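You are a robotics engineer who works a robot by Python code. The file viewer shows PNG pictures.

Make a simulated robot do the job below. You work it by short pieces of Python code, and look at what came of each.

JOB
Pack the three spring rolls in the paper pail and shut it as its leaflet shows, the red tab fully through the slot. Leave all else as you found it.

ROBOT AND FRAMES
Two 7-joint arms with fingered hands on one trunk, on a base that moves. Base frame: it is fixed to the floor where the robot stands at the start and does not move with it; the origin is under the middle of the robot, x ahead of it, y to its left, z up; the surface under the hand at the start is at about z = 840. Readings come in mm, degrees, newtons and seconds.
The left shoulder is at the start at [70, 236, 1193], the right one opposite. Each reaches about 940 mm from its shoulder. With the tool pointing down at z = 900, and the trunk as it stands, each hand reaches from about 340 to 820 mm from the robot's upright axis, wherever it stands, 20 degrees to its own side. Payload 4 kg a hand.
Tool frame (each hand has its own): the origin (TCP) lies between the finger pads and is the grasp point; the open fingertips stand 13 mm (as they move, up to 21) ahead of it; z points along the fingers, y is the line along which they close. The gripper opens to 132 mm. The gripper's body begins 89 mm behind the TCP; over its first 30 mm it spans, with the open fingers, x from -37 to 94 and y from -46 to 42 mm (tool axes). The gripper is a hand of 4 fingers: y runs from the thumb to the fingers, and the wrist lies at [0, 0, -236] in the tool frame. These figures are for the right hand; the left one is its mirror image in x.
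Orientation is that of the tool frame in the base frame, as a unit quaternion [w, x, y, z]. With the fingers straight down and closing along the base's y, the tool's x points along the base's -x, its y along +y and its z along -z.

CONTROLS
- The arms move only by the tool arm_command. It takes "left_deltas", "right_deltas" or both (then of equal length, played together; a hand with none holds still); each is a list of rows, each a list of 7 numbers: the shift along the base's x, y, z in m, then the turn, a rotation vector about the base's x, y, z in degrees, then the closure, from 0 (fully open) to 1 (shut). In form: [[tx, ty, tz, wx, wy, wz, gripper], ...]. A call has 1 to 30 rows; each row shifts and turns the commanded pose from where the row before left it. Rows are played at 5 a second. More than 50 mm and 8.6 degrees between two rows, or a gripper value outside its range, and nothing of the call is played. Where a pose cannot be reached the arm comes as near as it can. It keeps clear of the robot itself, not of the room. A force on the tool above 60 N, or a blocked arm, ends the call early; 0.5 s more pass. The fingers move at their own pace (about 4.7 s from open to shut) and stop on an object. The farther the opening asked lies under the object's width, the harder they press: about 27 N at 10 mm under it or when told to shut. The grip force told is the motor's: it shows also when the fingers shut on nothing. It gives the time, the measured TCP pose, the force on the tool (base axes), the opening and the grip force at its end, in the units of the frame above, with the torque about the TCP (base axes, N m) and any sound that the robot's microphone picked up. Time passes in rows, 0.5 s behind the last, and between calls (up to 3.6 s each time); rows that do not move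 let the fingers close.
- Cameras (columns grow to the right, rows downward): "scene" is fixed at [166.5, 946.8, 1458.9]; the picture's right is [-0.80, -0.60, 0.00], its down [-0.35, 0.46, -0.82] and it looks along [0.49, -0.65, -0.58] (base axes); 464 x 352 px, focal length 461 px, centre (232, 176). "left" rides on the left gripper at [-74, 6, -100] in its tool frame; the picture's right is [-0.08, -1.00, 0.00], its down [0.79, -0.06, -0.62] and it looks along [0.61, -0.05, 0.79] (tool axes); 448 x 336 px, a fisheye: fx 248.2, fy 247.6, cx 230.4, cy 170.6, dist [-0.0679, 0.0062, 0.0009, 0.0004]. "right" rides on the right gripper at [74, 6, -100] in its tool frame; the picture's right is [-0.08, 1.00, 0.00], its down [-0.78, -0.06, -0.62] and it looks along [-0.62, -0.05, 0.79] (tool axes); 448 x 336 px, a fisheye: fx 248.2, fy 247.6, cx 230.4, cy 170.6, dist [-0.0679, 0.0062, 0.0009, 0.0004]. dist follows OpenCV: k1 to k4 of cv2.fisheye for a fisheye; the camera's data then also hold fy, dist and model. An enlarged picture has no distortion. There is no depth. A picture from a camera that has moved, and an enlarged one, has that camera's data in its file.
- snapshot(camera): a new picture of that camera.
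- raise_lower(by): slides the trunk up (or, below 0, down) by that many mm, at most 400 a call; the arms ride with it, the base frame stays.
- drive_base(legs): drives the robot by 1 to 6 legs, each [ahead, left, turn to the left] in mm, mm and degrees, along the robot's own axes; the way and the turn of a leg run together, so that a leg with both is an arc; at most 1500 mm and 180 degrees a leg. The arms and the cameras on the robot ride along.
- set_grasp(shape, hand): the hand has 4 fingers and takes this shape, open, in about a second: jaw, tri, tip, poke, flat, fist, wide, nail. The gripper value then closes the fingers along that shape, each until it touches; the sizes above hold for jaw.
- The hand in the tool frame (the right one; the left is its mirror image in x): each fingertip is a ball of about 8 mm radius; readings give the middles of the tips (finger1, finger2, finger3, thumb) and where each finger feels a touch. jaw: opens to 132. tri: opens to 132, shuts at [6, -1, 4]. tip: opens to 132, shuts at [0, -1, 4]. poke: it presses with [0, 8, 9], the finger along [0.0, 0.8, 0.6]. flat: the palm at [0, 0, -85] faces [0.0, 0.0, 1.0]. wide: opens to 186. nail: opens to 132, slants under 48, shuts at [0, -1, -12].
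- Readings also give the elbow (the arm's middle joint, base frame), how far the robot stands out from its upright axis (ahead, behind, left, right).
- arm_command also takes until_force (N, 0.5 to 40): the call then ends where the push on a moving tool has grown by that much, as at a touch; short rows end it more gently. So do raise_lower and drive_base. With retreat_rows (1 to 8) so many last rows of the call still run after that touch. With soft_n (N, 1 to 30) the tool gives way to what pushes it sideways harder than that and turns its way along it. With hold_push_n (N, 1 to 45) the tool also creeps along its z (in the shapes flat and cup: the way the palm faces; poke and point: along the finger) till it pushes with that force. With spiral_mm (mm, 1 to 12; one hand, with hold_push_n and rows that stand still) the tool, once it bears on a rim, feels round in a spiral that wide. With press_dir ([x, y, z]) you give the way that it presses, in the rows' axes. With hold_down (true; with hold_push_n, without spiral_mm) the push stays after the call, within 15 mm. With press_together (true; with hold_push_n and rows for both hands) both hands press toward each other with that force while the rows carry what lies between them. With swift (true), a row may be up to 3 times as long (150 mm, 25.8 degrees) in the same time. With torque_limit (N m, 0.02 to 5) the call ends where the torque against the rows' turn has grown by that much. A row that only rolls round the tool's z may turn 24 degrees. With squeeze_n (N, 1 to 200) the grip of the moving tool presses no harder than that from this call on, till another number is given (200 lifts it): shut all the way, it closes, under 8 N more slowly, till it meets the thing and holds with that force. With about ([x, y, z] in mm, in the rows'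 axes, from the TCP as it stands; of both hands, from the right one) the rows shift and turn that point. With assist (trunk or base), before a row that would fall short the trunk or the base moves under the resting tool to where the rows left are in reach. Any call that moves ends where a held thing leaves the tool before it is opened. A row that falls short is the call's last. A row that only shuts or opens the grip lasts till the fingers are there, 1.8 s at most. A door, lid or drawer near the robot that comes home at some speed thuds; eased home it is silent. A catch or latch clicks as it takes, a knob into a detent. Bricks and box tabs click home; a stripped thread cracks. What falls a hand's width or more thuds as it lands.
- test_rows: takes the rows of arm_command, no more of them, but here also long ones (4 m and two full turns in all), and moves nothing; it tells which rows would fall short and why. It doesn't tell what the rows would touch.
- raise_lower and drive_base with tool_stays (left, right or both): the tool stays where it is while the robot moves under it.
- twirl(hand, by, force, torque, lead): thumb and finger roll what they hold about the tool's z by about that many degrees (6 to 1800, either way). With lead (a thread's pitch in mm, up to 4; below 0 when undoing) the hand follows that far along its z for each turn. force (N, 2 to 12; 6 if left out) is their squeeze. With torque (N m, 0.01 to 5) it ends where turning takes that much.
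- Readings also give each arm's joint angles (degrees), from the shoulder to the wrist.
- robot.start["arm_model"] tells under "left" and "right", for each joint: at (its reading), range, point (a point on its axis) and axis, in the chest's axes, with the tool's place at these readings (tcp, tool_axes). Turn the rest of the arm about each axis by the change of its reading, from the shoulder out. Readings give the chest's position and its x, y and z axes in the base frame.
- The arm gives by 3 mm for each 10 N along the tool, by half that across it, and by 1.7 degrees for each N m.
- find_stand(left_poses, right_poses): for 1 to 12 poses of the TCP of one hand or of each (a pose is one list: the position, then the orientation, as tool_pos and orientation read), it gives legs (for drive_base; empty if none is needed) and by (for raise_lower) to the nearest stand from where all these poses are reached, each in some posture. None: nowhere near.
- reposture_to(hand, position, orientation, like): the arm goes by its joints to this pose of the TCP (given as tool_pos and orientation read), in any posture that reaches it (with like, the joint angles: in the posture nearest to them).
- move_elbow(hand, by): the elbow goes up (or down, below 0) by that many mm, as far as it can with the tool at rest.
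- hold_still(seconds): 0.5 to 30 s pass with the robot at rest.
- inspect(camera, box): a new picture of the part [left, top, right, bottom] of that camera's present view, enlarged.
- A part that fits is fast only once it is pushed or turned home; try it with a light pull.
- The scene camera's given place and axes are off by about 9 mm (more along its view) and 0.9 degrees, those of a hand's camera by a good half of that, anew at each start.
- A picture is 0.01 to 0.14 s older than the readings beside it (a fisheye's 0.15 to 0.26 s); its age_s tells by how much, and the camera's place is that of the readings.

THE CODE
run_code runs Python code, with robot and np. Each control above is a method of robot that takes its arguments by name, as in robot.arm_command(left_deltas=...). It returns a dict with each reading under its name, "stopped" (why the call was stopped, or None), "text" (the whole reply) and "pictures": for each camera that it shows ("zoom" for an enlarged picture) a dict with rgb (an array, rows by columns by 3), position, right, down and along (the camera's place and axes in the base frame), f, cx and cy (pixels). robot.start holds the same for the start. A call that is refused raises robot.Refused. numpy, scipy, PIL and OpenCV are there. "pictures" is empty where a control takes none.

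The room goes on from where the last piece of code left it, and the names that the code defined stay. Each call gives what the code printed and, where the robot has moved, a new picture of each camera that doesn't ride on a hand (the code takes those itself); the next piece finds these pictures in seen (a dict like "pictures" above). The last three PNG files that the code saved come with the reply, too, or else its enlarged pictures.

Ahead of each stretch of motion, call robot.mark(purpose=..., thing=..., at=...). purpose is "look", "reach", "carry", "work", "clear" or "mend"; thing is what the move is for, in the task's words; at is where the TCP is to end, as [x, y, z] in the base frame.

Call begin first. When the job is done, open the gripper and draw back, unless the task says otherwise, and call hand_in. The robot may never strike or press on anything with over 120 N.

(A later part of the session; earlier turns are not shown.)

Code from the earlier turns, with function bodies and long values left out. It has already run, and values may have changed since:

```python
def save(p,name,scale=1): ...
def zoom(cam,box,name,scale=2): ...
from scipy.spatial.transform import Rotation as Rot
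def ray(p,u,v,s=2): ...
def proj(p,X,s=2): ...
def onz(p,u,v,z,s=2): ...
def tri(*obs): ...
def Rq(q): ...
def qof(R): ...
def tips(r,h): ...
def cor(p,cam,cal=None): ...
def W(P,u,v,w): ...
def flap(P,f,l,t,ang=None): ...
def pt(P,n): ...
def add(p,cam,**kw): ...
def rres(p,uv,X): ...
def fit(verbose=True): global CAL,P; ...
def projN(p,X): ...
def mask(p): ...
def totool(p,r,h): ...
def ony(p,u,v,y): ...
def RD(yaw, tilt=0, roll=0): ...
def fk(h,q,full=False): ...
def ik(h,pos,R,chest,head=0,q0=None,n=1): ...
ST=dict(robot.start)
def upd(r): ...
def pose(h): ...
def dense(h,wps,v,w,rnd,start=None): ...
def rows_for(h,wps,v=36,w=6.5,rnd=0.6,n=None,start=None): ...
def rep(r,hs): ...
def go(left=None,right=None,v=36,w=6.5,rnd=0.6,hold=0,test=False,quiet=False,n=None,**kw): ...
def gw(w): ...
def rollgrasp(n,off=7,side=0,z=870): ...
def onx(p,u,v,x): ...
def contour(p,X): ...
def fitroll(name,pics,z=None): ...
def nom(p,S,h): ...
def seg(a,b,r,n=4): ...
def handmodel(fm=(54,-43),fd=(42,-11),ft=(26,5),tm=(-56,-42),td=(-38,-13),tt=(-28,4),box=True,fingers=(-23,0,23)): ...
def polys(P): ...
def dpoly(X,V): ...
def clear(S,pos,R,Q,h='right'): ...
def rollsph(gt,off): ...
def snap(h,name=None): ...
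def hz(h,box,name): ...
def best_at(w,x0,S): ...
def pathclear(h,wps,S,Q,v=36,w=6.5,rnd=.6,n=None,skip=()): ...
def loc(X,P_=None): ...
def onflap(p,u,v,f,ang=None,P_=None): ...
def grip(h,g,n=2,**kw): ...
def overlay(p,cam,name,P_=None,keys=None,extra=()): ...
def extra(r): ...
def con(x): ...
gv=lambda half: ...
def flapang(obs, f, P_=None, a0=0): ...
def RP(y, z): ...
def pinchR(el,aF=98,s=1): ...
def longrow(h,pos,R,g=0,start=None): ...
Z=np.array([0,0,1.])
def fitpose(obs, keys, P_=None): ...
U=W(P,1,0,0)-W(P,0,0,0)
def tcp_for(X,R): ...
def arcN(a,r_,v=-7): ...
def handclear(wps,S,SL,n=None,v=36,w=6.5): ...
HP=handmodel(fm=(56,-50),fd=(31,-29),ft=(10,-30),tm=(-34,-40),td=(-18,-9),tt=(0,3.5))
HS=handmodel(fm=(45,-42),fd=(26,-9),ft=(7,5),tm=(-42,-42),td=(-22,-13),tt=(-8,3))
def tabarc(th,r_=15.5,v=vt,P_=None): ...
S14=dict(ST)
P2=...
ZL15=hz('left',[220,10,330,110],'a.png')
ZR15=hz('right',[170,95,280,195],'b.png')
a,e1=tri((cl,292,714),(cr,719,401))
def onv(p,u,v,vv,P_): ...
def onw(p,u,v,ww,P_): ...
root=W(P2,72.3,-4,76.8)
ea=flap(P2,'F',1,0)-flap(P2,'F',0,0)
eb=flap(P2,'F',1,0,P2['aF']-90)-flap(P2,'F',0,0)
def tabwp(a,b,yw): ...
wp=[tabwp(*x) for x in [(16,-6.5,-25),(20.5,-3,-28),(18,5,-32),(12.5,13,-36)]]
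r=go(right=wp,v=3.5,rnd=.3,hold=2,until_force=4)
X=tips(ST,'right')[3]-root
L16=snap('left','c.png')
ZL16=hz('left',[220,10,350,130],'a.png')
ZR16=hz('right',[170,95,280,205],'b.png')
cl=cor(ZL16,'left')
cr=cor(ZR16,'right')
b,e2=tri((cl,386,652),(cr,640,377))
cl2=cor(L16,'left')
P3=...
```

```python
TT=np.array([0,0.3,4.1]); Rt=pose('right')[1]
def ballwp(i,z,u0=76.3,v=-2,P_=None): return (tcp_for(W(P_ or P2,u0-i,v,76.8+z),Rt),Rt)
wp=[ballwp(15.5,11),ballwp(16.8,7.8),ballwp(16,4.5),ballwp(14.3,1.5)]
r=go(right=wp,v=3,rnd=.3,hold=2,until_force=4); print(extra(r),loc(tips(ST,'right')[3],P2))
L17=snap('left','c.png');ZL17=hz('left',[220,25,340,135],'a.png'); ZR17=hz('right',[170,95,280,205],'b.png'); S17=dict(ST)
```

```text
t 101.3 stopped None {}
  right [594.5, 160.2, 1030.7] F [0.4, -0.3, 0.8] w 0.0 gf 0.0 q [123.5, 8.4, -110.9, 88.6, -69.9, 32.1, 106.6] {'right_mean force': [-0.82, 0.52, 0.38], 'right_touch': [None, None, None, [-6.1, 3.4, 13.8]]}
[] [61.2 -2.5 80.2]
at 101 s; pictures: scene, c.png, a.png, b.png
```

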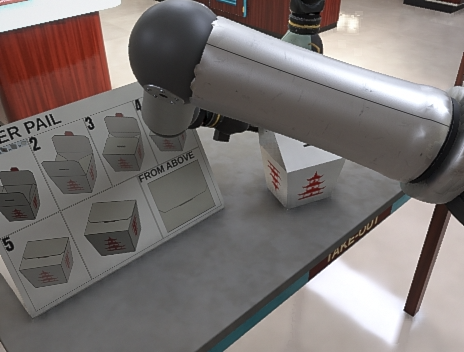

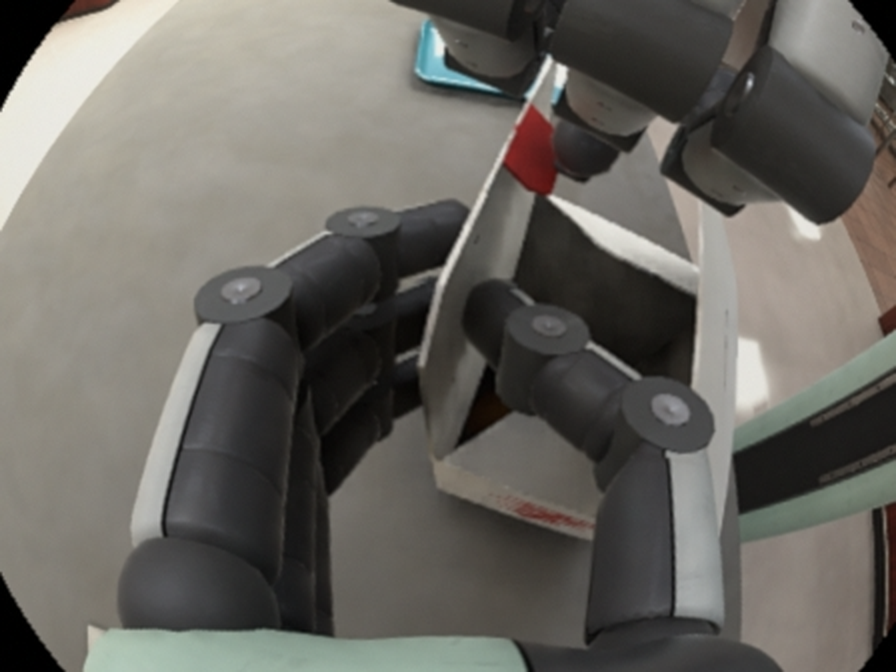

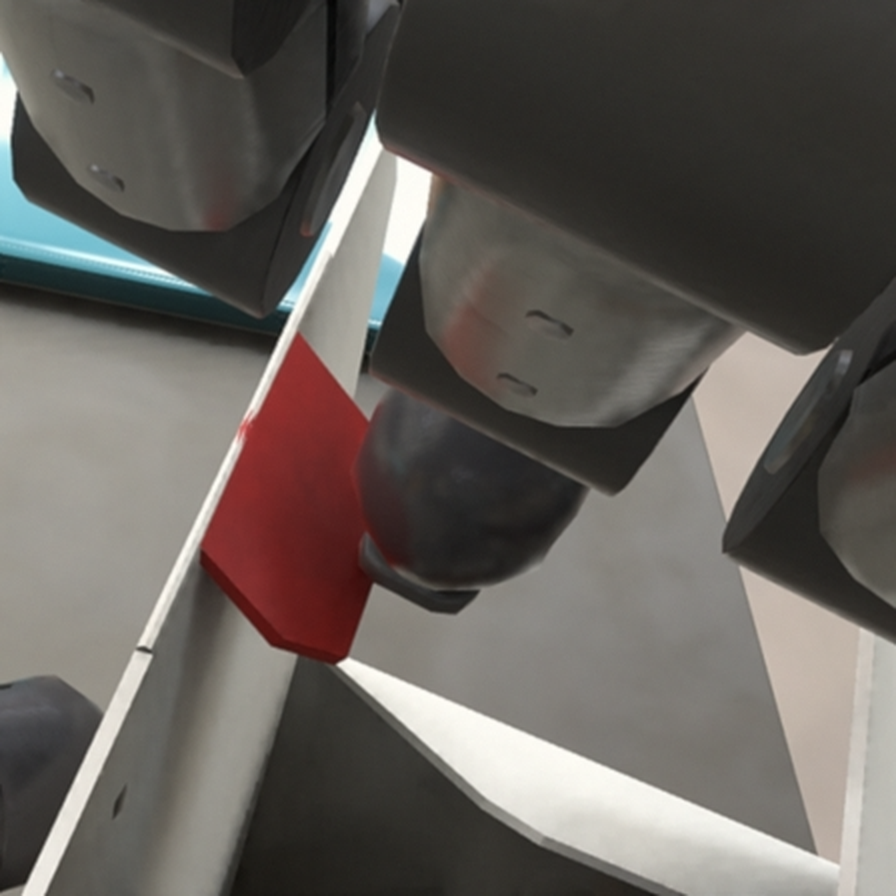

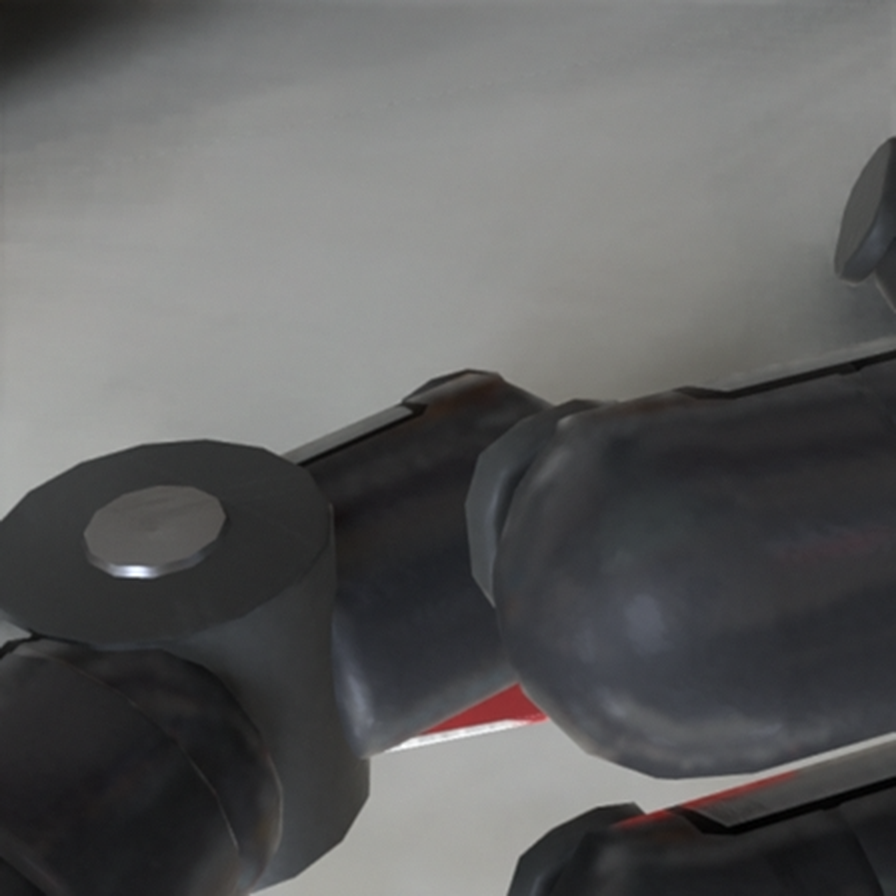

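```python
def Fp(P_,l,t,off=0):
    a=np.radians(P_['aF']); return W(P_,58.5-l*np.cos(a)+off*np.sin(a),t,3.5+l*np.sin(a)+off*np.cos(a))
LT=74.3
def Tp(P_,s,t,off=0):
    a=np.radians(P_['aF']-P_['tb']); return Fp(P_,LT,t)+W(P_,-s*np.cos(a)+off*np.sin(a),0,s*np.sin(a)+off*np.cos(a))-W(P_,0,0,0)
def fittab(Lp,Zp,rFR,rFL,topL,chL,rootL,rootR,tchL,tipL,P_,tipR=None,tb=100):
    a=cor(Lp,'left'); z=cor(Zp,'left')
    ob=[(a,rFR,'r_FR'),(a,rFL,'r_FL'),(a,topL,lambda q:Fp(q,75.8,57.3)),(a,chL,lambda q:Fp(q,64,69.2))]
    ob+=[(z,rootL,lambda q:Tp(q,0.7,16,.7)),(z,rootR,lambda q:Tp(q,0.7,-16,.7)),(z,tchL,lambda q:Tp(q,12.5,16,.7)),(z,tipL,lambda q:Tp(q,17.5,11,.7))]*3
    if tipR: ob+=[(z,tipR,lambda q:Tp(q,17.5,-11,.7))]*3
    return fitpose([o for o in ob if o[1]],['cx','cy','z0','yaw','aF','tb'],dict(P_,tb=tb))
P16=fittab(L16,ZL16,(561,203),(427,459),(433,272),(411,355),(198,631),(301,461),(303,654),(387,643),P3)
P17=fittab(L17,ZL17,(535,187),(436,460),(441,270),(421,367),(202,547),(300,333),(273,632),(350,655),P3,tb=140)
print(loc(tips(ST,'right')[3],P17),loc(Tp(P17,0,0),P17))
```

```text
{'cx': 548.0, 'cy': 199.0, 'z0': 843.1, 'yaw': -35.3, 'aF': 103.4, 'tb': 86.3} [2.8 0.7 0.4 1.1 0.3 0.3 1.1 0.7 0.3 0.3 1.1 0.7 0.3 0.3 1.1 0.7]
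{'cx': 549.1, 'cy': 190.3, 'z0': 843.5, 'yaw': -29.3, 'aF': 101.9, 'tb': 130.5} [1.9 0.8 1.5 1.8 0.3 0.4 2.2 0.7 0.3 0.4 2.2 0.7 0.3 0.4 2.2 0.7]
[54.3 -3.7 79.6] [73.8  0.  76.2]
at 101 s; pictures: none, as the robot has not moved
```

```python
def fittab(Lp,Zp,rFR,rFL,topL,chL,rootL,rootR,tchL,tipL,P_,tipR=None,tb=100,more=()):
    a=cor(Lp,'left'); z=cor(Zp,'left')
    ob=[(a,rFR,'r_FR'),(a,rFL,'r_FL'),(a,topL,lambda q:Fp(q,75.8,57.3)),(a,chL,lambda q:Fp(q,64,69.2))]
    ob+=[(z,rootL,lambda q:Tp(q,0.7,16,.7)),(z,rootR,lambda q:Tp(q,0.7,-16,.7)),(z,tchL,lambda q:Tp(q,10.8,16,.7)),(z,tipL,lambda q:Tp(q,17.8,11,.7)),(z,tipR,lambda q:Tp(q,17.8,-11,.7))]*2
    return fitpose([o for o in ob if o[1]]+list(more),['cx','cy','z0','yaw','aF','tb'],dict(P_,tb=tb))
P16=fittab(L16,ZL16,(561,203),(427,459),(433,272),(411,355),(198,631),(301,461),(303,654),(387,643),P3)
P17=fittab(L17,ZL17,(535,187),(436,460),(441,270),(421,367),(202,547),(300,333),(273,632),(350,655),P3,tb=140)
p,R=pose('right'); c0=tips(ST,'left')[[1,3]].mean(0); wp=[]
for k,an in enumerate((5,10,16)):
    Rz=Rot.from_euler('z',an,degrees=True); d=p-c0; wp.append((c0+Rz.apply(d)+[0,0,-0.8*(k+1)],Rz*R))
print(handclear(wp,HP,HS,v=3,w=3),[w_[0] for w_ in wp])
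robot.mark(purpose='work',thing='red tab',at=wp[-1][0].tolist())
r=go(right=wp,v=3,w=3,rnd=.3,hold=2,until_force=4); print(extra(r))
L18=snap('left','c.png');ZL18=hz('left',[190,25,310,135],'a.png'); R18=snap('right','b.png'); S18=dict(ST)
```

```text
{'cx': 548.0, 'cy': 199.0, 'z0': 843.1, 'yaw': -35.3, 'aF': 103.2, 'tb': 86.2} [2.7 0.7 0.2 0.9 0.3 0.6 0.5 0.2 0.3 0.6 0.5 0.2]
{'cx': 549.1, 'cy': 190.2, 'z0': 843.4, 'yaw': -29.1, 'aF': 101.8, 'tb': 130.3} [1.7 0.8 1.8 1.6 0.3 0.4 0.7 0.3 0.3 0.4 0.7 0.3]
[32, 31, 30, 29, 28, 28, 27] [array([ 597.5,  157.5, 1029.9]), array([ 600.7,  155. , 1029.1]), array([ 604.8,  152.4, 1028.3])]
t 103.4 stopped None {}
  right [603.3, 152.6, 1027.0] F [-0.3, -0.8, 0.3] w 0.0 gf 0.1 q [123.9, 8.3, -113.9, 86.7, -67.4, 34.6, 89.3] {'right_mean force': [-0.92, 0.13, 0.67], 'right_touch': [None, None, None, [-8.2, -0.4, 8.7]]}
[]
at 103 s; pictures: scene, c.png, a.png, b.png
```

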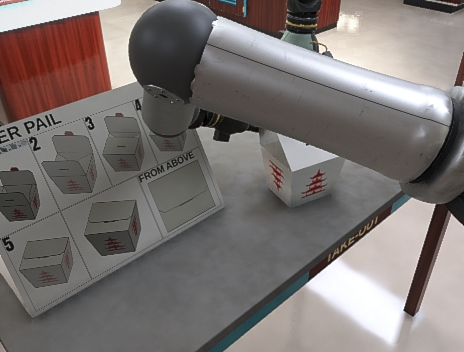

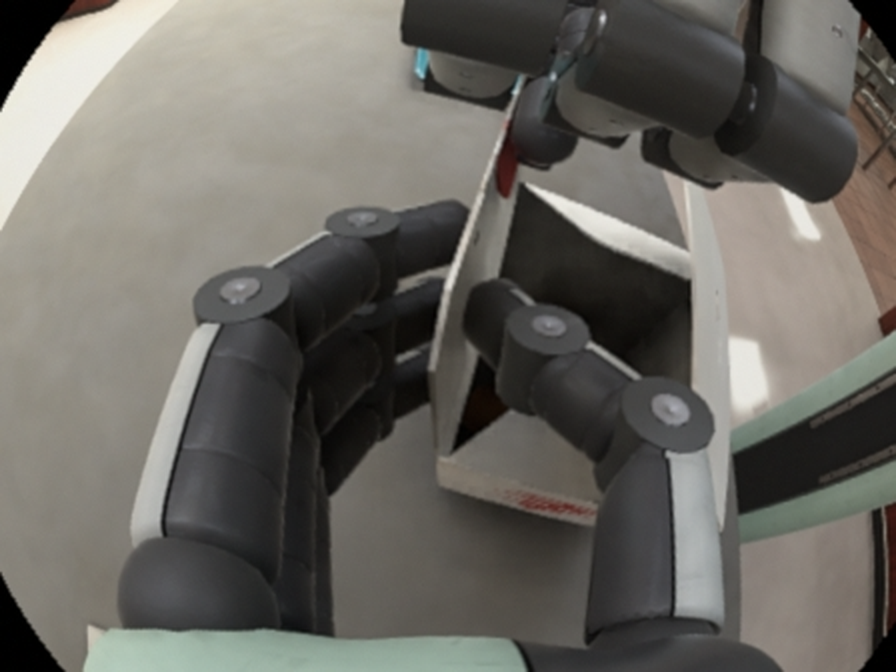

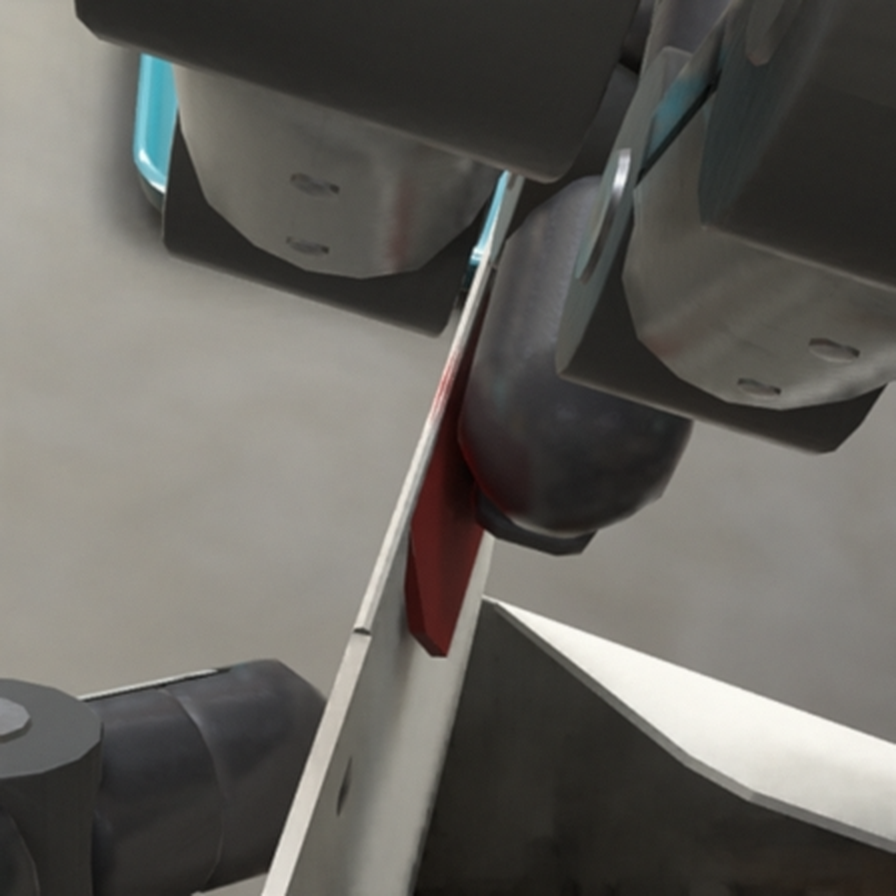

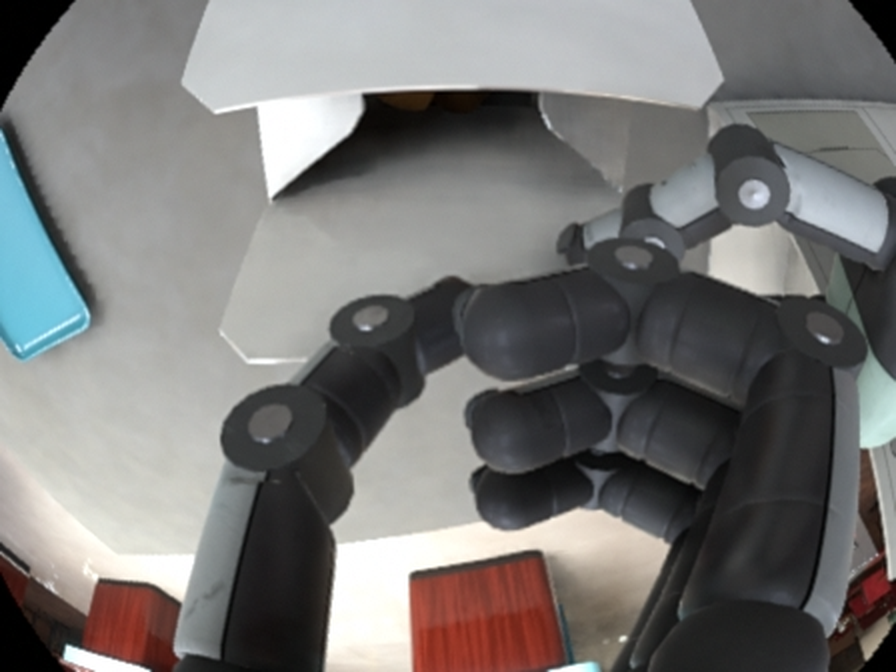

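```python
P18=fittab(L18,ZL18,(521,182),(440,458),(447,272),(431,372),(412,520),None,(423,613),(447,655),P17,tb=160)
cr=cor(R18,'right'); Pr=fitpose([(cr,(270,203),'r_FR'),(cr,(247,361),lambda q:Fp(q,75.8,-57.3)),(cr,(220,332),lambda q:Fp(q,64,-69.2)),(cr,(216,112),'top_NR'),(cr,(701,107),'top_NL'),(cr,(182,81),'cham_NR'),(cr,(724,78),'cham_NL')],['cx','cy','yaw','aF','aN'],P18)
```

```text
{'cx': 549.6, 'cy': 184.3, 'z0': 843.6, 'yaw': -25.3, 'aF': 101.5, 'tb': 167.8} [2.7 0.6 1.5 2.3 0.3 1.  0.4 0.3 1.  0.4]
{'cx': 547.0, 'cy': 183.4, 'yaw': -24.7, 'aF': 100.4, 'aN': 44.2} [2.1 1.  0.6 0.3 0.3 0.7 0.3]
at 103 s; pictures: none, as the robot has not moved
```

```python
p,R=pose('right'); U18=W(P18,1,0,0)-W(P18,0,0,0)
wp=[(p-U18*5+Z*4,R),(p-U18*7+Z*13,R),(p-U18*2+Z*28,R)]
robot.mark(purpose='clear',thing='red tab',at=wp[-1][0].tolist())
r=go(right=wp,v=7,rnd=.4,hold=1); print(extra(r))
L19=snap('left','c.png');ZL19=hz('left',[205,15,325,125],'a.png'); R19=snap('right'); ZR19=hz('right',[170,80,280,190],'b.png'); S19=dict(ST)
```

```text
t 105.0 stopped None {}
  right [602.9, 153.9, 1054.7] F [-0.1, 0.1, 1.0] w 0.0 gf 0.0 q [126.4, 7.9, -113.0, 85.1, -69.7, 37.5, 87.9] {}
[]
at 105 s; pictures: scene, c.png, a.png, b.png
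```

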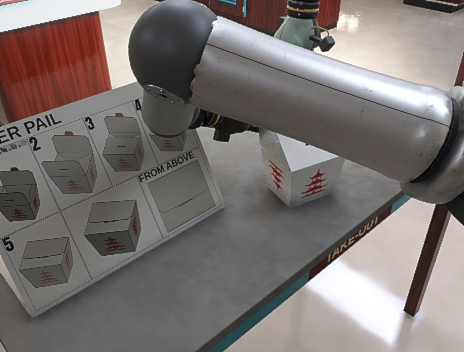

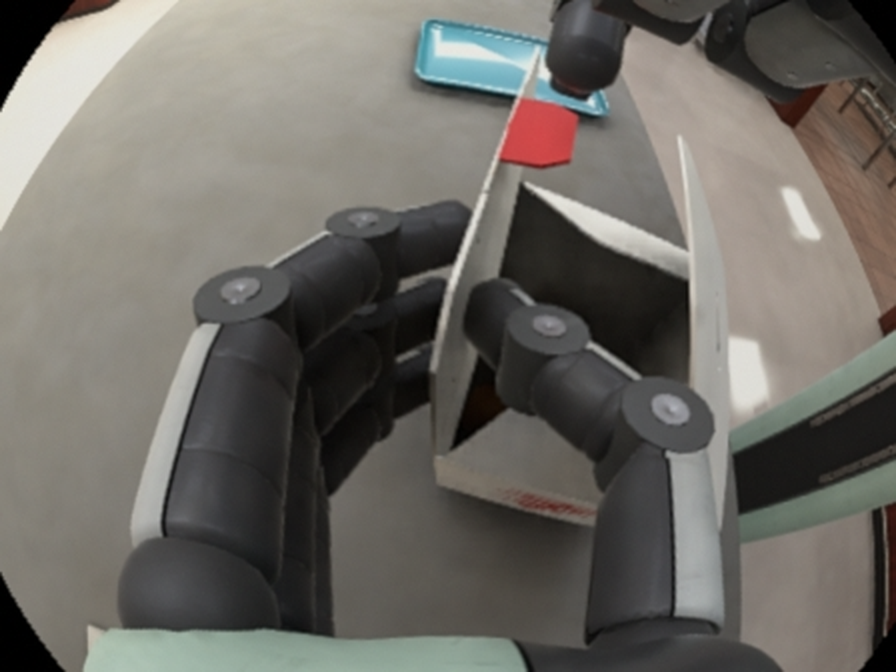

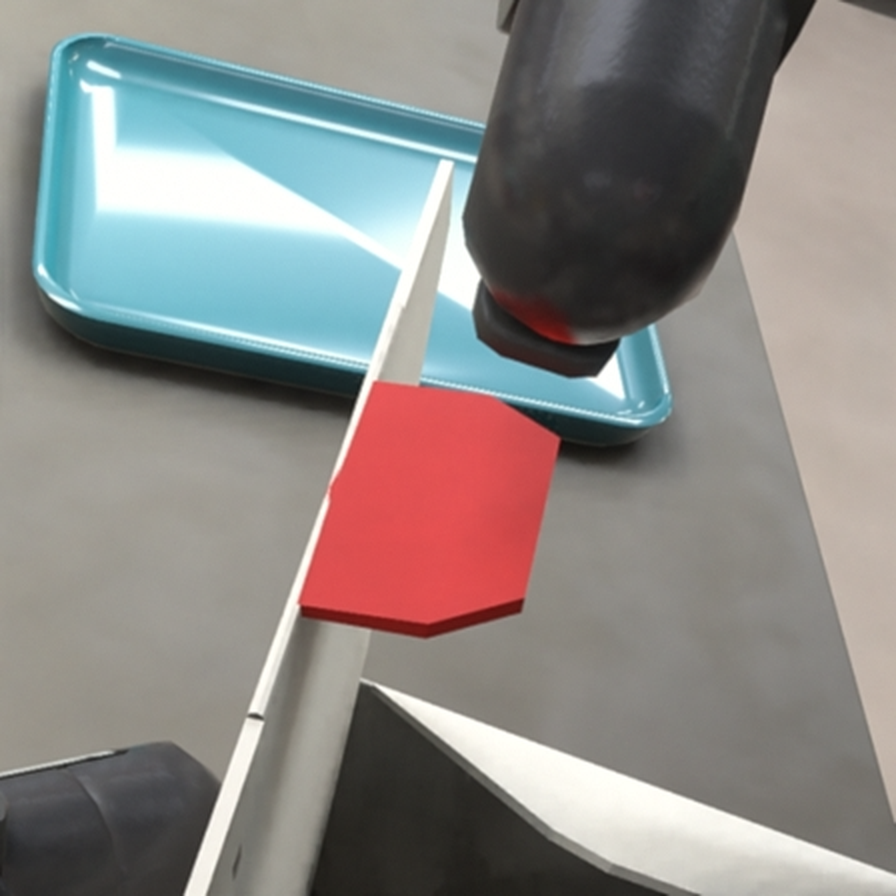

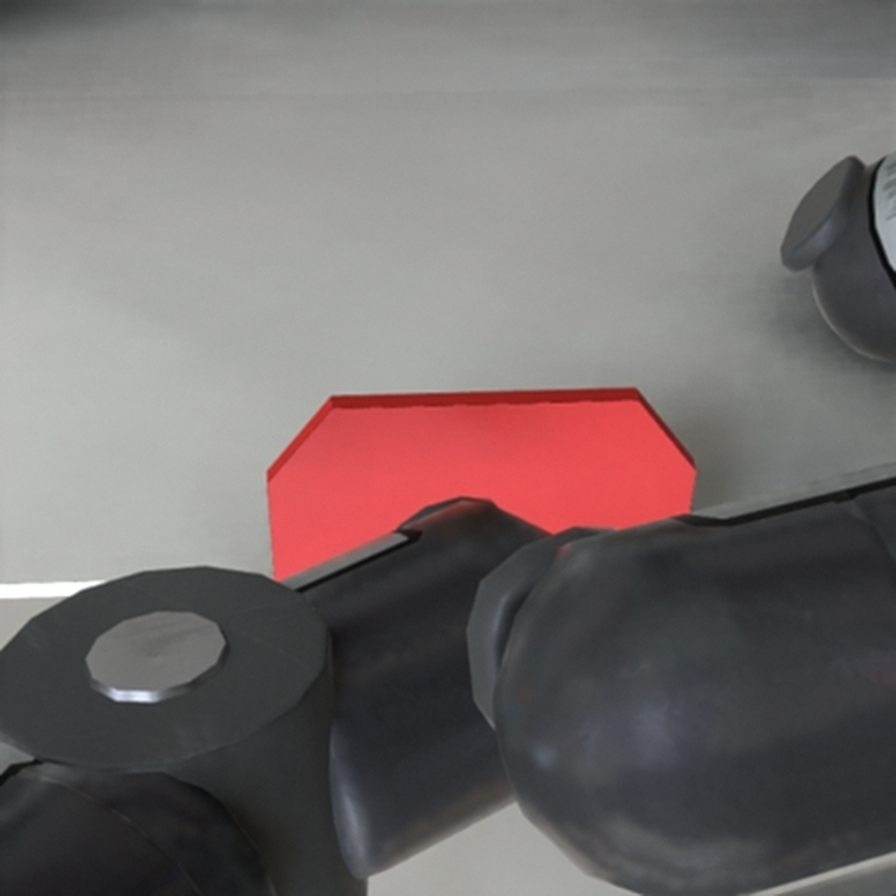

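```python
P19=fittab(L19,ZL19,(521,181),(439,456),(450,274),(433,373),(301,603),(374,381),(429,623),(524,598),P18,tipR=(560,437),tb=90)
z=cor(ZL19,'left'); a=cor(L19,'left'); cr=cor(ZR19,'right')
def pl(p,a,b): n=np.cross(ray(p,*a)[1],ray(p,*b)[1]); return n/np.linalg.norm(n)
def un(x): return x/np.linalg.norm(x)
e=un(np.cross(pl(z,(446,160),(198,894)),Z)); print('yaw',np.degrees(np.arctan(-e[0]/e[1])))
e2=un(np.cross(pl(z,(560,437),(524,598)),Z)); print('yaw tip edge',np.degrees(np.arctan(-e2[0]/e2[1])))
for nm,p,A,B in [('tabL',z,(301,603),(429,623)),('tabR',z,(374,381),(496,397)),('flap side',a,(433,373),(436,452))]:
    d=un(np.cross(pl(p,A,B),e)); d*=np.sign(d[2]); print(nm,np.degrees(np.arctan2(d[2],-d@U18)))
print('tipL',loc(tri((z,524,598),(cr,636,401))[0],P19),'tipR',loc(tri((z,560,437),(cr,332,409))[0],P19),'chL',loc(tri((z,429,623),(cr,695,479))[0],P19),'chR',loc(tri((z,496,397),(cr,268,484))[0],P19))
ZL19b=hz('left',[195,120,260,245],'a.png'); save(R19,'b.png',2); Zs19=zoom('scene',[248,122,298,160],'c.png')
```

```text
{'cx': 549.8, 'cy': 184.4, 'z0': 842.9, 'yaw': -25.5, 'aF': 100.4, 'tb': 86.2} [1.8 1.3 1.7 2.1 0.2 0.4 0.4 0.3 0.2 0.2 0.4 0.4 0.3 0.2]
yaw -25.17827350925702
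yaw tip edge -25.358336026454886
tabL 13.490664074168718
tabR 13.515640209696604
flap side 100.04911722953142
tipL [54.8  9.6 81. ] tipR [ 54.8 -12.3  81.2] chL [61.8 14.8 79.8] chR [ 61.3 -17.1  79.8]
at 105 s; pictures: a.png, b.png, c.png
```

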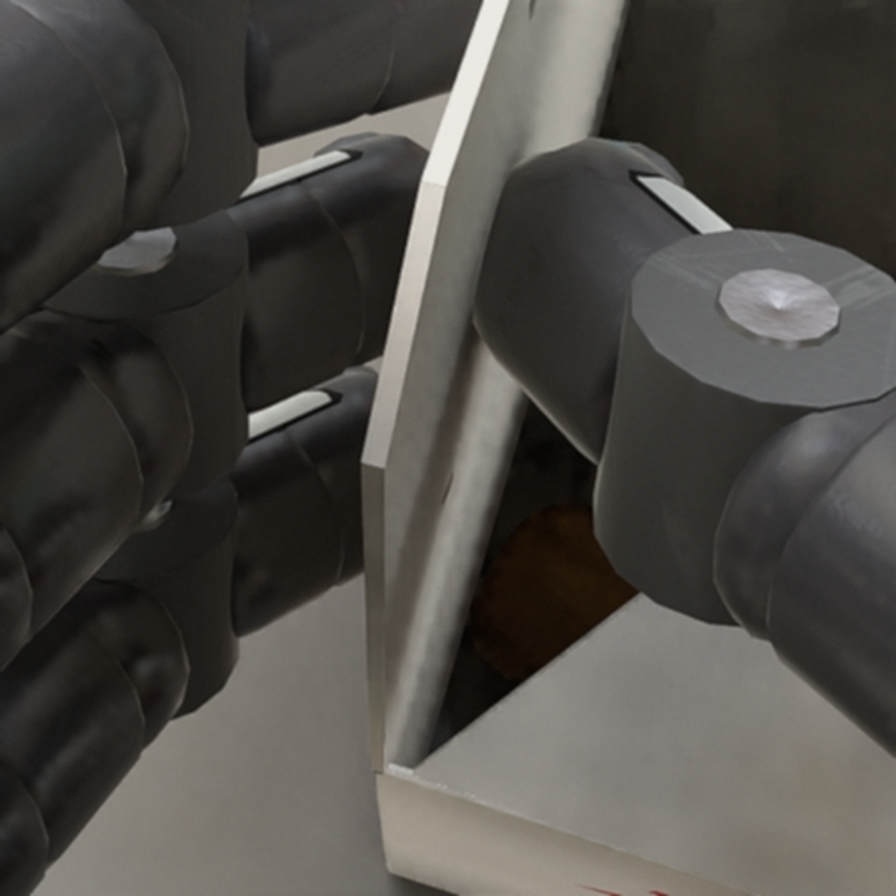

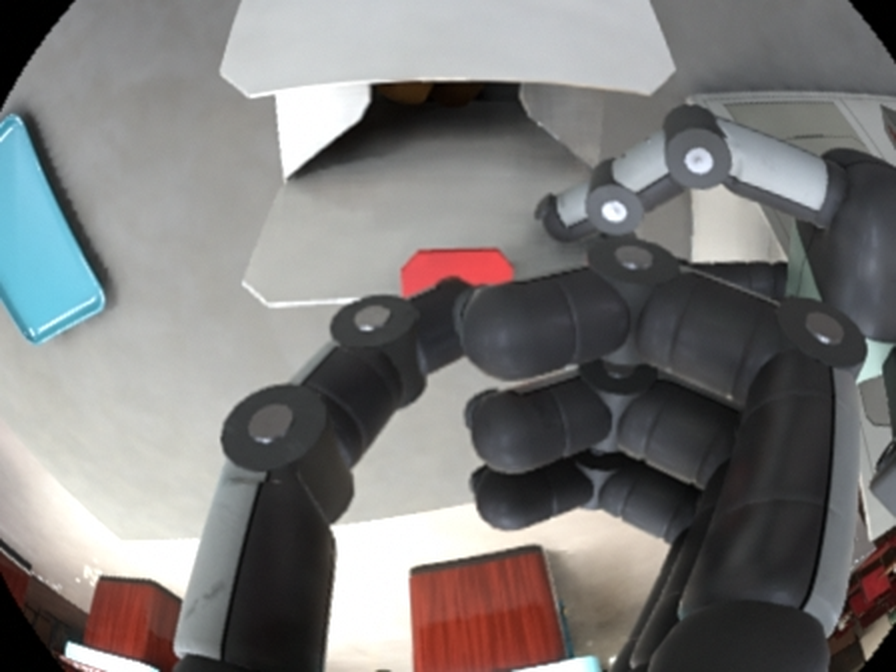

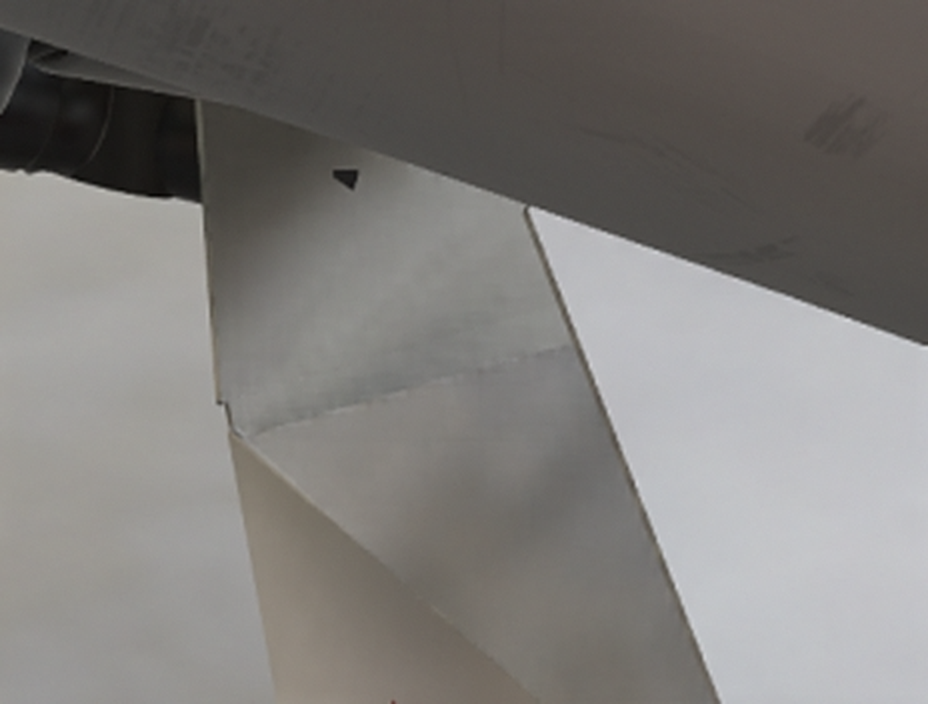

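```python
P19['yaw']=-25.2; P19['aF']=100.1
u0=loc(Tp(P19,0,0),P19)[0]; print(u0,loc(tips(ST,'right')[3],P19))
def bw(i,z,yw,v=-3): 
    R=RD(yw,0,-5); return (tcp_for(W(P19,u0-i,v,76.6+z),R),R)
wp=[bw(14,14,-25),bw(16.3,7.8,-29),bw(15.3,4,-32),bw(13,-1,-35),bw(12,-6,-37),bw(11.5,-10,-37)]
c0=tips(ST,'left')[[1,3]].mean(0); p,R=wp[-1]
print(handclear(wp,HP,HS,v=4,w=3))
robot.mark(purpose='work',thing='red tab',at=wp[-1][0].tolist())
r=go(right=wp,v=4,w=3,rnd=.3,hold=2,until_force=4); print(extra(r),loc(tips(ST,'right')[3],P19))
L20=snap('left','c.png');ZL20=hz('left',[190,35,310,145],'a.png'); R20=snap('right','b.png'); S20=dict(ST)
```

```text
71.52974774863473 [ 61.1  -5.  102.3]
[40, 38, 36, 34, 33, 31, 29, 27, 26, 24, 23]
t 108.1 stopped None {}
  right [602.6, 154.7, 1020.7] F [-1.4, 0.2, -0.1] w 0.0 gf 0.0 q [121.9, 8.4, -111.3, 87.8, -69.8, 30.6, 106.5] {'right_mean force': [-0.42, 0.21, 0.45], 'right_touch': [None, None, None, [-8.1, 0.2, 6.5]]}
[] [60.4 -4.4 68.3]
at 108 s; pictures: scene, c.png, a.png, b.png
```

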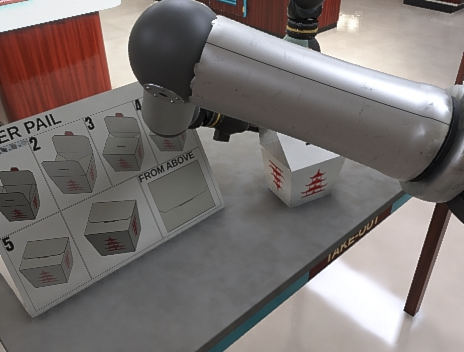

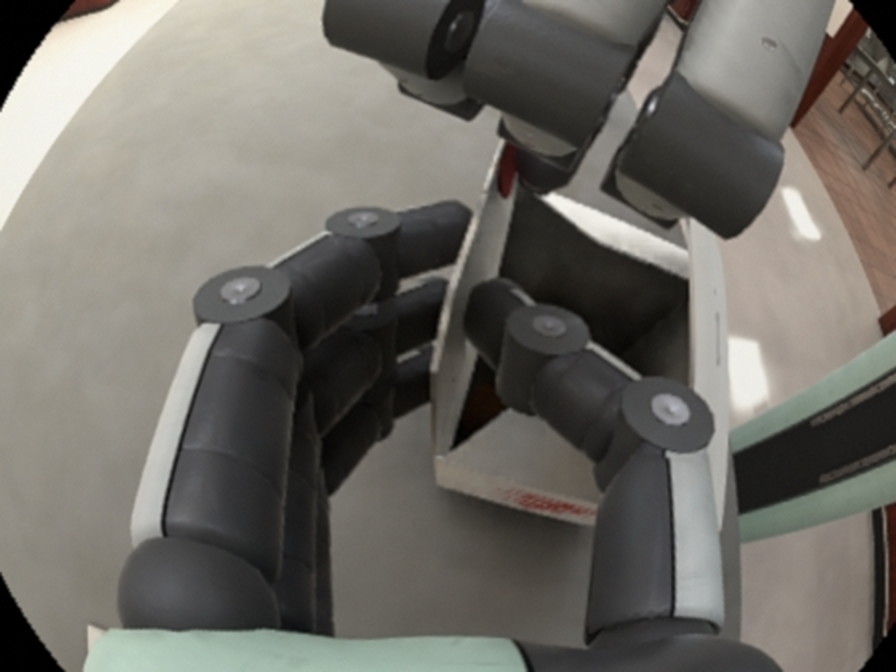

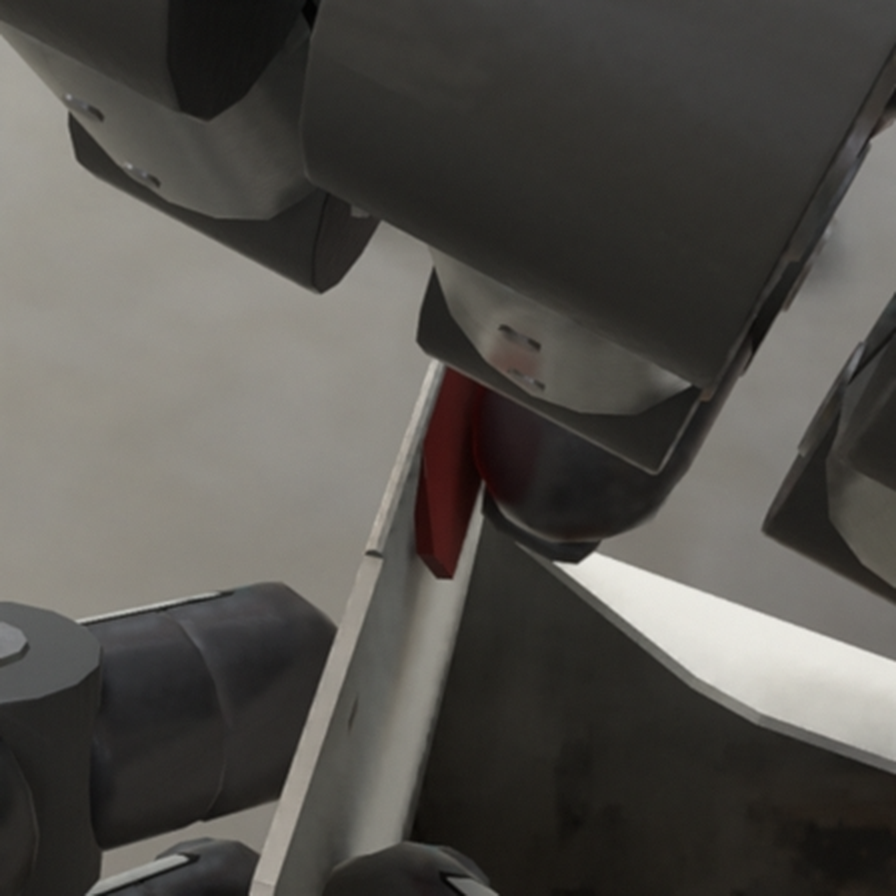

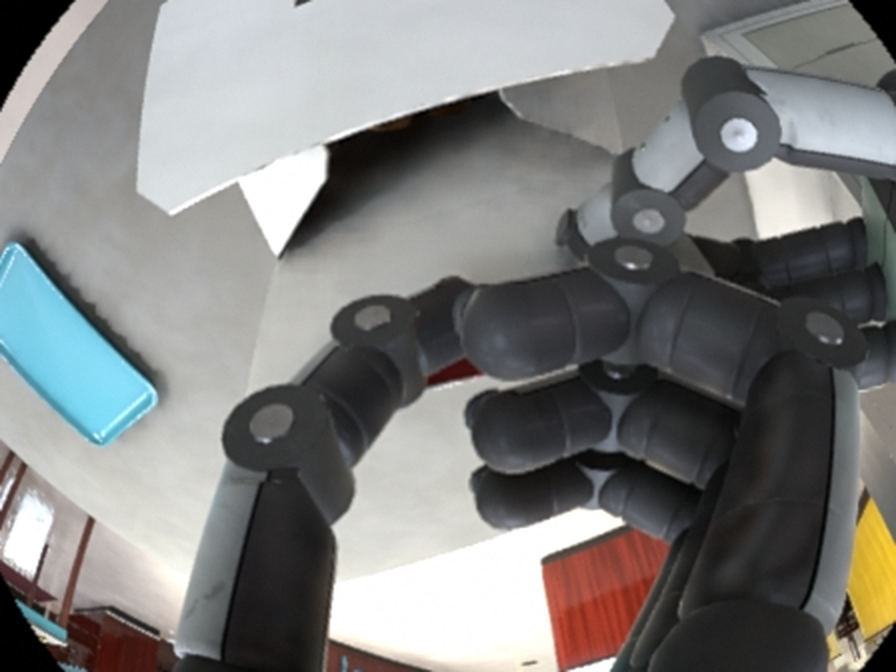

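```python
p,R=pose('right'); c0=tips(ST,'left')[[1,3]].mean(0); wp=[]
for an,dz in ((3,-3),(9,-4),(16,-4)):
    Rz=Rot.from_euler('z',an,degrees=True); wp.append((c0+Rz.apply(p-c0)+[0,0,dz],Rot.from_euler('z',an*.75,degrees=True)*R))
print(handclear(wp,HP,HS,v=3,w=3))
r=go(right=wp,v=3,w=3,rnd=.3,hold=3,until_force=4); print(extra(r))
L21=snap('left','c.png');ZL21=hz('left',[180,35,300,145],'a.png'); R21=snap('right','b.png'); S21=dict(ST)
```

```text
[24, 22, 21, 20, 20, 19, 19]
t 110.5 stopped None {}
  right [612.7, 149.7, 1016.8] F [-3.1, 0.2, 2.3] w 0.0 gf 0.2 q [122.0, 7.3, -114.2, 84.6, -68.1, 33.3, 92.7] {'right_mean force': [-3.23, 0.12, 2.12], 'right_touch': [None, None, None, [-6.4, 1.3, 5.6]]}
[]
at 111 s; pictures: scene, c.png, a.png, b.png
```

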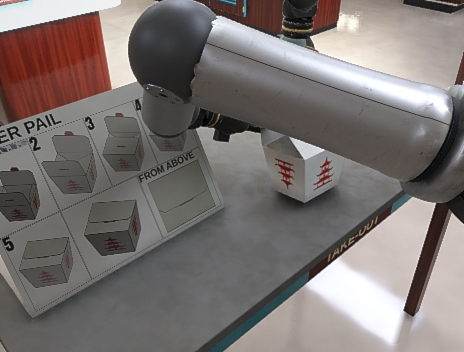

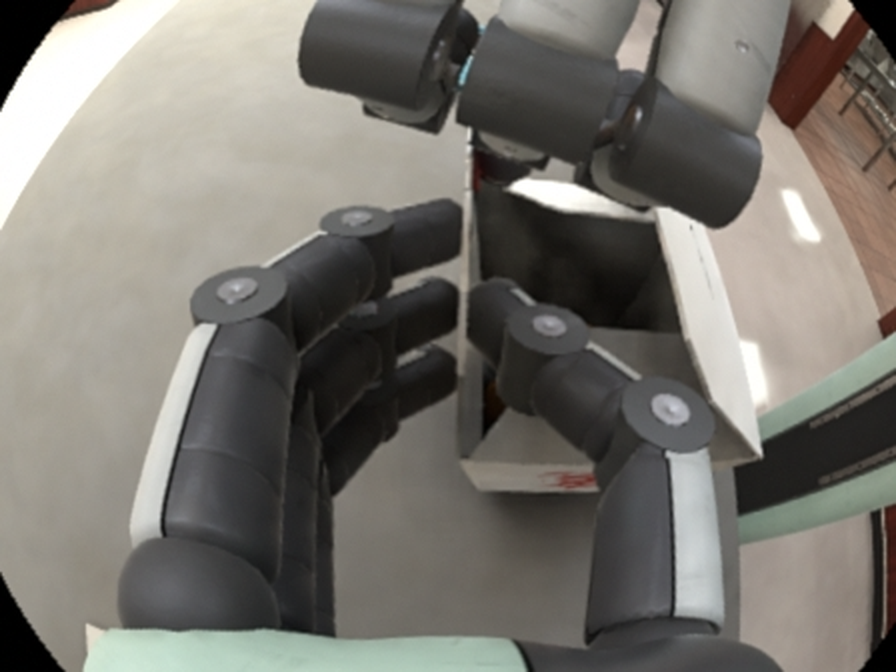

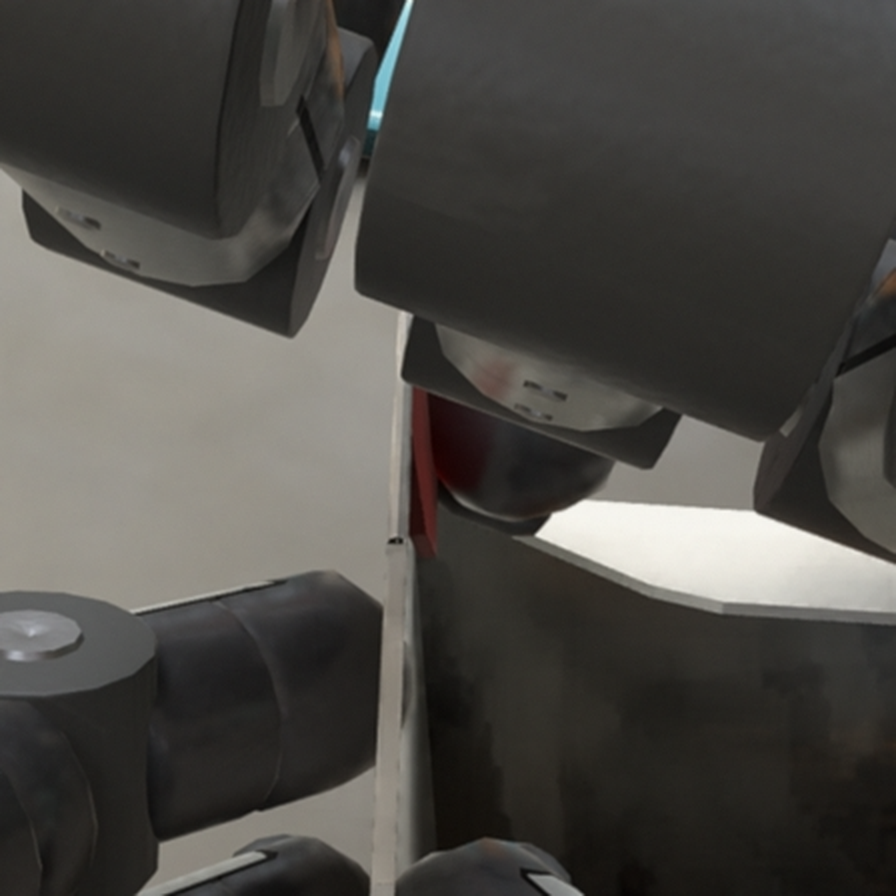

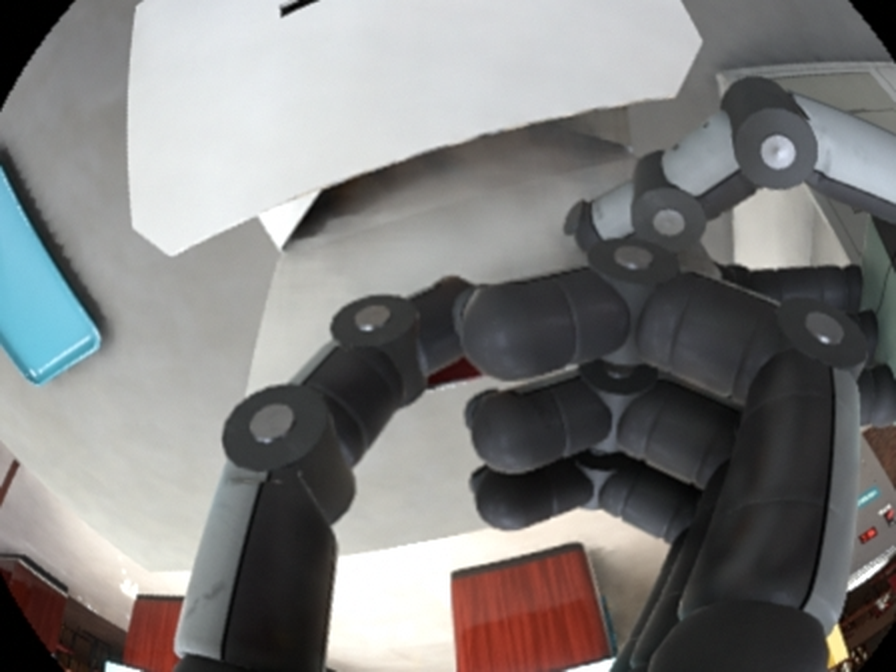

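```python
Zs21=zoom('scene',[245,120,365,215],'d.png')
p,R=pose('right')
wp=[(p-U*3+Z*2,R),(p-U*6+Z*8,R),(p-U*8+Z*18,RD(-20,0,-5)),(p-U*3+Z*38,RD(-15,0,-5))]
robot.mark(purpose='clear',thing='red tab',at=wp[-1][0].tolist())
r=go(right=wp,v=5,w=3,rnd=.4,hold=1); print(extra(r),r['left_force'])
L22=snap('left','c.png');ZL22=hz('left',[195,15,315,125],'a.png'); R22=snap('right'); S22=dict(ST); Zs22=zoom('scene',[245,120,365,215],'b.png')
```

```text
t 113.0 stopped None {}
  right [609.5, 151.7, 1055.4] F [0.5, -0.1, -0.3] w 0.0 gf 0.1 q [127.3, 6.8, -115.7, 83.5, -67.5, 39.5, 82.1] {}
[] [0.0, -0.3, -0.8]
at 113 s; pictures: scene, c.png, a.png, b.png
```

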